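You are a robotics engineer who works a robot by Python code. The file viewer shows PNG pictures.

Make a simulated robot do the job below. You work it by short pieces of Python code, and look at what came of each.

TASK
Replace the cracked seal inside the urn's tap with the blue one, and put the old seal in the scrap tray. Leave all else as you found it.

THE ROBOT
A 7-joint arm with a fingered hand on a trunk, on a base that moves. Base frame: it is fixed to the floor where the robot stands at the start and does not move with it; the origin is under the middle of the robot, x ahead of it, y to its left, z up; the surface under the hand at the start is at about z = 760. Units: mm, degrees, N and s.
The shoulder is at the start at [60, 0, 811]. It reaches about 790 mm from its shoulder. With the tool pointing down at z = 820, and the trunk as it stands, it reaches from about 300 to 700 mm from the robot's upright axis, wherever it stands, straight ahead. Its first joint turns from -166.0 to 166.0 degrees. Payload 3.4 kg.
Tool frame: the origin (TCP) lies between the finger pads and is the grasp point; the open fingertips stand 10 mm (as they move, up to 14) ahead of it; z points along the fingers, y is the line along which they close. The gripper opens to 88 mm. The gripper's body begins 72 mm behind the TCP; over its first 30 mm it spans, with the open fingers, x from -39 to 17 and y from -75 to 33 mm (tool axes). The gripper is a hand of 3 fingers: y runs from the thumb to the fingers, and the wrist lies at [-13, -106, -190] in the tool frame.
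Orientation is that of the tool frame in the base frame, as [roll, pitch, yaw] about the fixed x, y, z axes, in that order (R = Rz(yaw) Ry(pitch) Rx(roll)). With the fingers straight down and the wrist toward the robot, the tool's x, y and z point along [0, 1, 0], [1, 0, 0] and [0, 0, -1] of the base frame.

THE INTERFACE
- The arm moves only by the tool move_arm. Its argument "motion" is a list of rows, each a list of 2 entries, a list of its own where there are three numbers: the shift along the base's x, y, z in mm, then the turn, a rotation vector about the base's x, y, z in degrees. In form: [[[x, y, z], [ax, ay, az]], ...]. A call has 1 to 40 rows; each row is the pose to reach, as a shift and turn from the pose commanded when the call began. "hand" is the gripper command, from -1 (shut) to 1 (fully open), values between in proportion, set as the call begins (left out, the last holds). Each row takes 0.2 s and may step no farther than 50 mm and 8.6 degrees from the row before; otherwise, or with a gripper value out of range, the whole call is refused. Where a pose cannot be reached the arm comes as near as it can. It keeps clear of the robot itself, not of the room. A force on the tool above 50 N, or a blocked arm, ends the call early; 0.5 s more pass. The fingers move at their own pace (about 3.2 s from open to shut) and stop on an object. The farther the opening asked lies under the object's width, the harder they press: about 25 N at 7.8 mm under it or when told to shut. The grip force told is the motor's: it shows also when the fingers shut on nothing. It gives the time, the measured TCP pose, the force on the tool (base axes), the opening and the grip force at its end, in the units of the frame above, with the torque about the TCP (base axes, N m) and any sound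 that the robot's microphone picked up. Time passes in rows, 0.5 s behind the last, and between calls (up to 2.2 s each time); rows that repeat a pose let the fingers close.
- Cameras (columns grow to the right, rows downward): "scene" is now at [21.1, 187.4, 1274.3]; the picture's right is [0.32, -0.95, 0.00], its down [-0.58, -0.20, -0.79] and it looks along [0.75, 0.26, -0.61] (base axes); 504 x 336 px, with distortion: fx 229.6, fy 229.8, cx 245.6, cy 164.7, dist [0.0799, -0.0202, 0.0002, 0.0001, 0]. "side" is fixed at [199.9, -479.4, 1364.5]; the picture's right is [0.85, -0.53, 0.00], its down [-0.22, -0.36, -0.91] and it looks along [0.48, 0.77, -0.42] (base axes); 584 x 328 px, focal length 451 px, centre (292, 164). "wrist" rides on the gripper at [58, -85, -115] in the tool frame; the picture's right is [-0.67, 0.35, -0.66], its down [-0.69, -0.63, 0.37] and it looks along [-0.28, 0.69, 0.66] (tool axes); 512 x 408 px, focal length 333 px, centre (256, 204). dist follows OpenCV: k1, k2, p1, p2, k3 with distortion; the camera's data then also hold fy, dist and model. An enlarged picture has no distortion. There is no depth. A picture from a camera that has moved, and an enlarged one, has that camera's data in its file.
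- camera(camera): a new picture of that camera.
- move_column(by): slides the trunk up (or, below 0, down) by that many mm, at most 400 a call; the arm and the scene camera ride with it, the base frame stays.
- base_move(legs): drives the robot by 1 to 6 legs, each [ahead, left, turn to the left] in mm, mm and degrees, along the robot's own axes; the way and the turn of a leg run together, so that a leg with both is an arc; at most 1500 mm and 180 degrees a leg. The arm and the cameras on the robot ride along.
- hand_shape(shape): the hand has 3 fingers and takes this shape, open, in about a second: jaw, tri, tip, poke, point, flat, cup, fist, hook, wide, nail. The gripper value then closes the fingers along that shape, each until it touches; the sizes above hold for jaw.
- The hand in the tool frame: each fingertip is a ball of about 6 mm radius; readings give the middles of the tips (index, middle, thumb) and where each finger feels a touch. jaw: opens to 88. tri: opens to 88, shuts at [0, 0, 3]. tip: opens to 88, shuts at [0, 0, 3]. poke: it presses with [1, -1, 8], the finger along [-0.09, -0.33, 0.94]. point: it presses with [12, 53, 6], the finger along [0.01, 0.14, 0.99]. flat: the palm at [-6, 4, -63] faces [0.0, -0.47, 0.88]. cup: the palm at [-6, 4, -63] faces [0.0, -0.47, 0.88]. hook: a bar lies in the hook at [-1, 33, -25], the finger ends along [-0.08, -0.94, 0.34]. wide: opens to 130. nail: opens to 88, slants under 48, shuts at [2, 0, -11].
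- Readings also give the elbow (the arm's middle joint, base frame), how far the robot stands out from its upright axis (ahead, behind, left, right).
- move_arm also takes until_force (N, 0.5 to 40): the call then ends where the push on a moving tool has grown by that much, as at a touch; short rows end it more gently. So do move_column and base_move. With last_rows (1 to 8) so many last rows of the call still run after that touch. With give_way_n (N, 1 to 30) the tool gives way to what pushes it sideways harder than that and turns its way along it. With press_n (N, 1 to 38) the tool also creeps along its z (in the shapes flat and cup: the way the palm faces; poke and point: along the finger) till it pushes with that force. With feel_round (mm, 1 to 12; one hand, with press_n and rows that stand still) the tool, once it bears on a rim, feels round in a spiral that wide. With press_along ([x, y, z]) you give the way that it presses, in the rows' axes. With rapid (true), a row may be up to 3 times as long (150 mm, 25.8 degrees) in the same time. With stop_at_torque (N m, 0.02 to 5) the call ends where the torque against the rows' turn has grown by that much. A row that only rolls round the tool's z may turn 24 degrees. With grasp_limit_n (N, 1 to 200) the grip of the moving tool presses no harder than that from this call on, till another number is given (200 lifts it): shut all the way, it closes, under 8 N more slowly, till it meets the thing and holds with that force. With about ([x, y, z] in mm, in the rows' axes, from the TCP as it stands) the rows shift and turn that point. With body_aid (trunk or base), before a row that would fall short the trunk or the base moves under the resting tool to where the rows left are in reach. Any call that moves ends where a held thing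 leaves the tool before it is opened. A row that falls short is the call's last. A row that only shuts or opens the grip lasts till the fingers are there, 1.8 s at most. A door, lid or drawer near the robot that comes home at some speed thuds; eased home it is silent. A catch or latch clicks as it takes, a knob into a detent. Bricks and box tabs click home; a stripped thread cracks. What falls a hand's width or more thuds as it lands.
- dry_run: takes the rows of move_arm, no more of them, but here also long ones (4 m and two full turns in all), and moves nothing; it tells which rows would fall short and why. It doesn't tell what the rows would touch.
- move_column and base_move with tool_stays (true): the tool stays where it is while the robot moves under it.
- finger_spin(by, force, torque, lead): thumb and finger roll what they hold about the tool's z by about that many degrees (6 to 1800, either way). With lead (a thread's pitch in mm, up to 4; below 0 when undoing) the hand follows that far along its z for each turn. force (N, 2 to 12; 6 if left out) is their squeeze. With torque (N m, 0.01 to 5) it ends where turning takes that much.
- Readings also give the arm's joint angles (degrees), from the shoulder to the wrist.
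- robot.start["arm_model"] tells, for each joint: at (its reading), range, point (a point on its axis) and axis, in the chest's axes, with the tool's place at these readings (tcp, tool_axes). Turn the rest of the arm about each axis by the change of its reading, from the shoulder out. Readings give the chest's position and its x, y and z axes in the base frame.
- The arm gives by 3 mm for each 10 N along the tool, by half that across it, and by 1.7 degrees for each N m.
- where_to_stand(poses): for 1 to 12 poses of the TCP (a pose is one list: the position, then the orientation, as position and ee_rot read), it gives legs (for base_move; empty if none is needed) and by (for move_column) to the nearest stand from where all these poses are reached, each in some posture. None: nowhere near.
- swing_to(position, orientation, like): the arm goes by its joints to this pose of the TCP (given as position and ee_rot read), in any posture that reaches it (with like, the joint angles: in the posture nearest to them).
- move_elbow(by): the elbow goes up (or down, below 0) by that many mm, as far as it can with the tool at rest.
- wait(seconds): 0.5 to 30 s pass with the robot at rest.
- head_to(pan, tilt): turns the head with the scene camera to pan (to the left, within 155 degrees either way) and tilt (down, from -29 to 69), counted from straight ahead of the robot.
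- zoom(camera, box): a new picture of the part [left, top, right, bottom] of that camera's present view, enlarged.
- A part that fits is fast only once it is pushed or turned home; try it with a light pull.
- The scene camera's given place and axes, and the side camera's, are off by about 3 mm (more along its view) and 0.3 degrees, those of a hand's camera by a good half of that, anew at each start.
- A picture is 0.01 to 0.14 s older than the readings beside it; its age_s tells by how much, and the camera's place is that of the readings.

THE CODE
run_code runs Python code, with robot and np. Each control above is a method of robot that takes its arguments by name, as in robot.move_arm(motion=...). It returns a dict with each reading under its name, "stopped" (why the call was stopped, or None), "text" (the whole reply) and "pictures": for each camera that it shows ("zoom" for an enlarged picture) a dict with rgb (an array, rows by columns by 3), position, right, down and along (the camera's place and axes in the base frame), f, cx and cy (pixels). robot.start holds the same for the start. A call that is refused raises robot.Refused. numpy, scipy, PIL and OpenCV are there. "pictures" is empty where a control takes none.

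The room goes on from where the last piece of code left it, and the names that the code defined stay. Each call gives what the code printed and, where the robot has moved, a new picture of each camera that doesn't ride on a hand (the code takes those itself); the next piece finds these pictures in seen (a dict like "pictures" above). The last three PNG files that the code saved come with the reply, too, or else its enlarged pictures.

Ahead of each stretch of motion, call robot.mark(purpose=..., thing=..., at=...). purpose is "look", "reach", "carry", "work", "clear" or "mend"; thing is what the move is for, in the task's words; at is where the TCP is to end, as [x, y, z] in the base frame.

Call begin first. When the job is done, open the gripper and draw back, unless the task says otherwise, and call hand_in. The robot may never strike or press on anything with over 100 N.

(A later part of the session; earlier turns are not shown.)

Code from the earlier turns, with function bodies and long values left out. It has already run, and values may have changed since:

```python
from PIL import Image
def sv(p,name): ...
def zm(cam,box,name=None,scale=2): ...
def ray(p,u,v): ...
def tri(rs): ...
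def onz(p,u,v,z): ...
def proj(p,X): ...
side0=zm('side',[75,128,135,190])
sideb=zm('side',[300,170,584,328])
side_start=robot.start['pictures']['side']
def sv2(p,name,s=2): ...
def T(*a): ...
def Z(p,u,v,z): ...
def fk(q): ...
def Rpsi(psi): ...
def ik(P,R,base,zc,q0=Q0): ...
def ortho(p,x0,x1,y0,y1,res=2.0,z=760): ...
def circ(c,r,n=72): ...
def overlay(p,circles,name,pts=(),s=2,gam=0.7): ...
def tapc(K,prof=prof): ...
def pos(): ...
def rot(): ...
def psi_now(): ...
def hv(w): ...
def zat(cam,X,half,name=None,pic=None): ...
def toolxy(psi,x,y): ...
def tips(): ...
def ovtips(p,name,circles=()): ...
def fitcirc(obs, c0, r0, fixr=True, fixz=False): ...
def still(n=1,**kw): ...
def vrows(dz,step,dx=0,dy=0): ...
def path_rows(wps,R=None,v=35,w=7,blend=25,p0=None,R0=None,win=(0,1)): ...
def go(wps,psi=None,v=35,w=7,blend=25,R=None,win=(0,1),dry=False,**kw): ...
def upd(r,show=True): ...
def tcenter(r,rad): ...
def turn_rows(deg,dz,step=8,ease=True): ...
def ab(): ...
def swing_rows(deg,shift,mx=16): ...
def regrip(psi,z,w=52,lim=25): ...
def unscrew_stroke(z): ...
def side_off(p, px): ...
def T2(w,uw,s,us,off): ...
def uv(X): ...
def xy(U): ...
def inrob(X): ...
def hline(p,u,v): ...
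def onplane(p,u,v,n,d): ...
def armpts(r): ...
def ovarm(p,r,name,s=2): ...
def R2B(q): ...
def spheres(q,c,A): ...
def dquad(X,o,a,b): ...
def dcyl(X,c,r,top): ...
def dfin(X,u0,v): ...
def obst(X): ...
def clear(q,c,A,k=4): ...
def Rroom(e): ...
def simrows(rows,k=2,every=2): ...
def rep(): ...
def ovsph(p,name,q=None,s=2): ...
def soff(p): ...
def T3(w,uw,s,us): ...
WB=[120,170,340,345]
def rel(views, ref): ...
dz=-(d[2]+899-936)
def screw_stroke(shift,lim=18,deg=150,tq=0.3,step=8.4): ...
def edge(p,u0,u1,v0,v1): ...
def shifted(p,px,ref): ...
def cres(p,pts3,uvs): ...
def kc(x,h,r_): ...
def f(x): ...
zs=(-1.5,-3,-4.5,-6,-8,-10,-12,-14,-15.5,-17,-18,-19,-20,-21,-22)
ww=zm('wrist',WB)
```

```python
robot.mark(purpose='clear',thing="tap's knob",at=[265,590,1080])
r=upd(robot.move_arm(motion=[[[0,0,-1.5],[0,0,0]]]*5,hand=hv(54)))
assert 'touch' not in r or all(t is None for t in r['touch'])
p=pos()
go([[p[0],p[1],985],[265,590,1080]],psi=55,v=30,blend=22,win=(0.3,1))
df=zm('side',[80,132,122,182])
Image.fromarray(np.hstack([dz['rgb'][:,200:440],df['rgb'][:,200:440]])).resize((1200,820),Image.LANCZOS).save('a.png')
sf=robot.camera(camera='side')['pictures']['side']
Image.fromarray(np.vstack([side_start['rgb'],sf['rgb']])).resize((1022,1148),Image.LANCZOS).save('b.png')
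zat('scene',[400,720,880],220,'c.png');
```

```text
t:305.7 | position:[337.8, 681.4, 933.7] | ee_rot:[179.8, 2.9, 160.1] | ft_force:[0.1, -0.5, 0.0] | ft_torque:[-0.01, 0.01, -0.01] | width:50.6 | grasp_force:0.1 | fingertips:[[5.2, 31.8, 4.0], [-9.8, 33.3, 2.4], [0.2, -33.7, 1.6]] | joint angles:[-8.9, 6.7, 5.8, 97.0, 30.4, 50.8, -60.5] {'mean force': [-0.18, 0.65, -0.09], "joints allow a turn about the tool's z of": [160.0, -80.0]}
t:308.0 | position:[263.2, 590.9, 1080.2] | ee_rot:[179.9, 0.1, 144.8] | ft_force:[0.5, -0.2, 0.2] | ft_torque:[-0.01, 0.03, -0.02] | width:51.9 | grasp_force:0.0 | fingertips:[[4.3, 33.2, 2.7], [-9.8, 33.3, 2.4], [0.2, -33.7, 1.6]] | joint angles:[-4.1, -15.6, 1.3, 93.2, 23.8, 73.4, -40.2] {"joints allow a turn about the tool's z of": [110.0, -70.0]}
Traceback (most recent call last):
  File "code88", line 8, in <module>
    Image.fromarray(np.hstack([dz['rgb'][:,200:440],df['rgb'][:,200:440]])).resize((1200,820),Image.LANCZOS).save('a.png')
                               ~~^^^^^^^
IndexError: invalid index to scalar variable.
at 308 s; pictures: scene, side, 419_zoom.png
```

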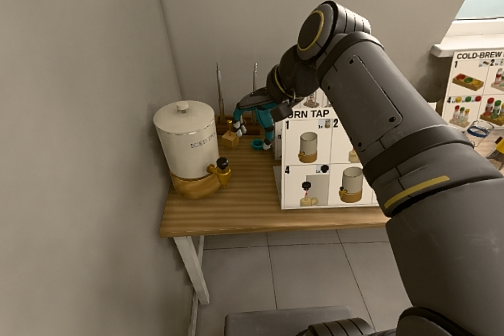

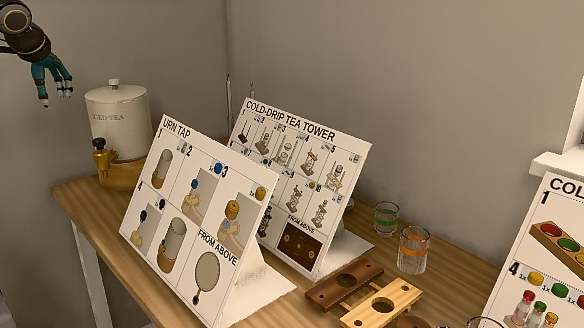

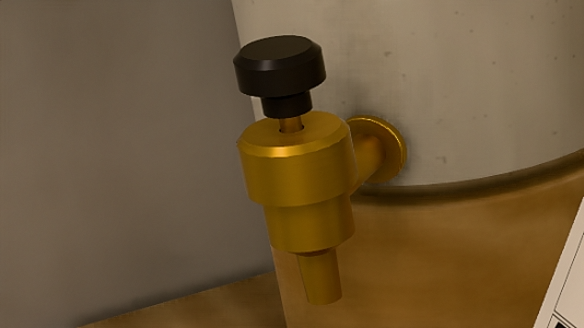

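```python
df=zm('side',[75,128,135,190])
Image.fromarray(np.hstack([side0['rgb'][:,180:420],df['rgb'][:,180:420]])).resize((1200,820),Image.LANCZOS).save('a.png')
sb2=zm('side',[300,170,584,328])
Image.fromarray(np.vstack([sideb['rgb'],sb2['rgb']])).resize((1022,1148),Image.LANCZOS).save('b.png')
zat('scene',[400,720,880],220,'c.png');
```

```text
at 308 s; pictures: a.png, b.png, c.png
```

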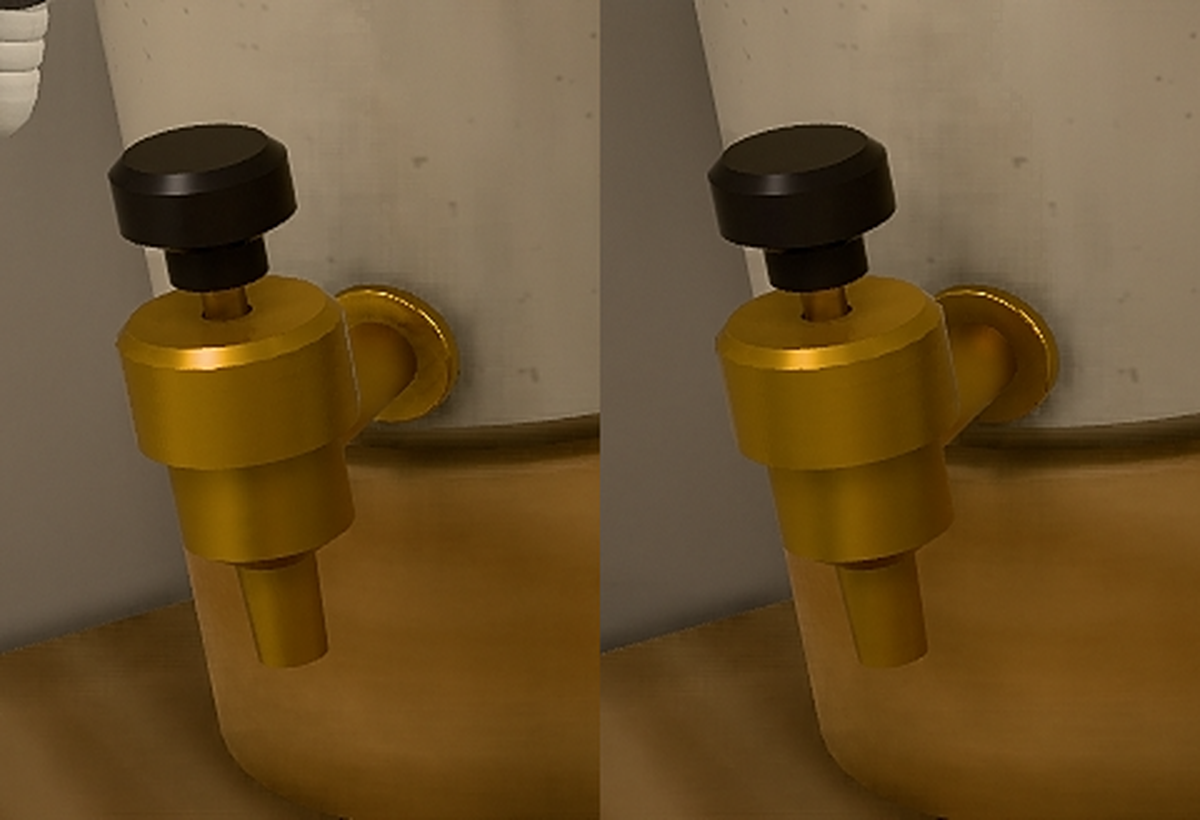

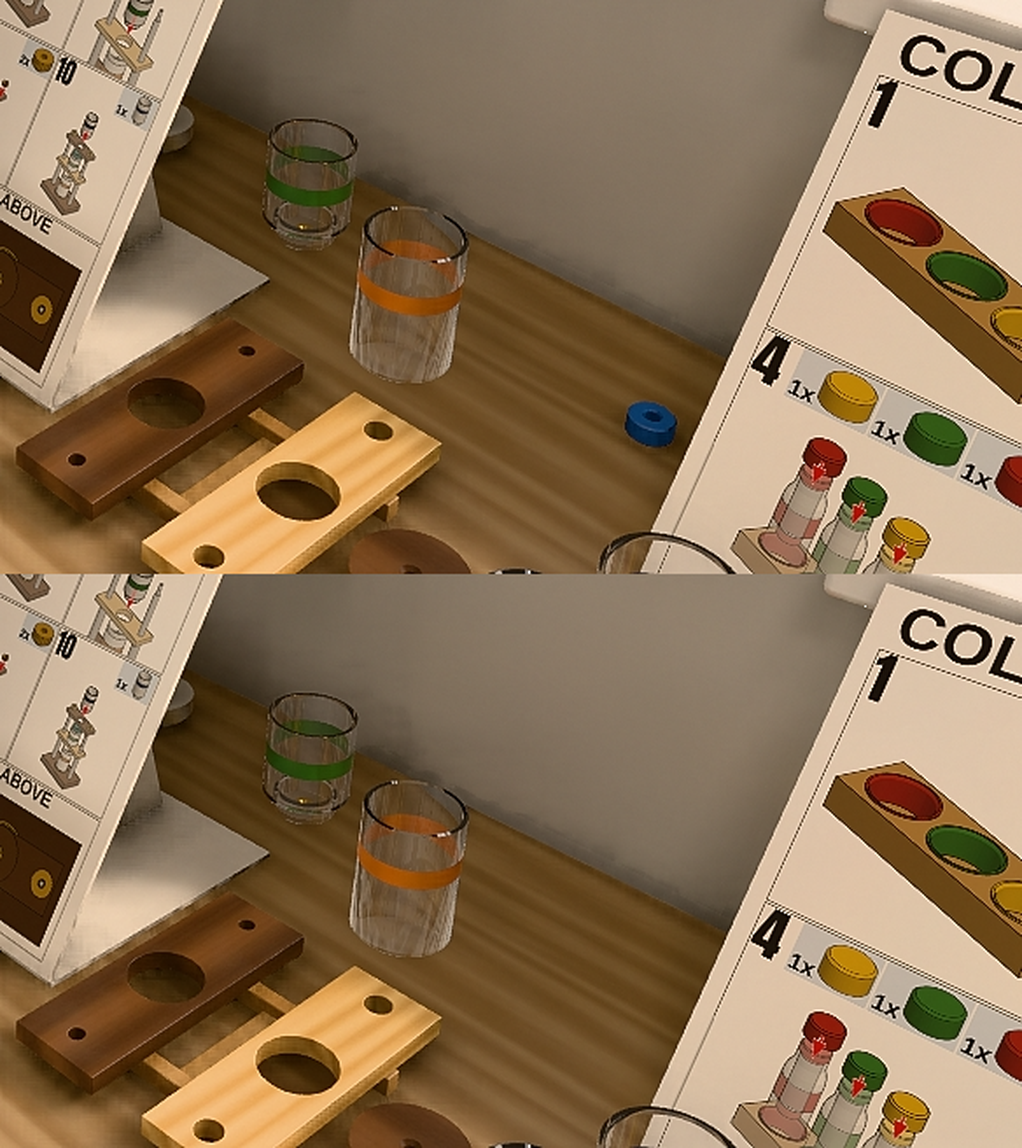

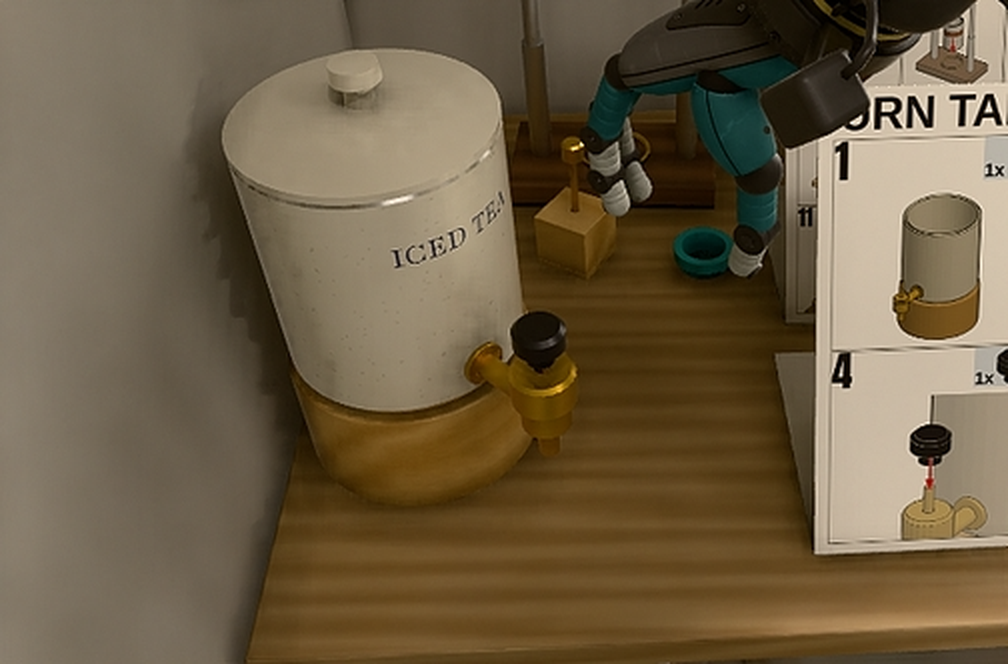

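Request:
hand_in()

```text
Handed in.
```

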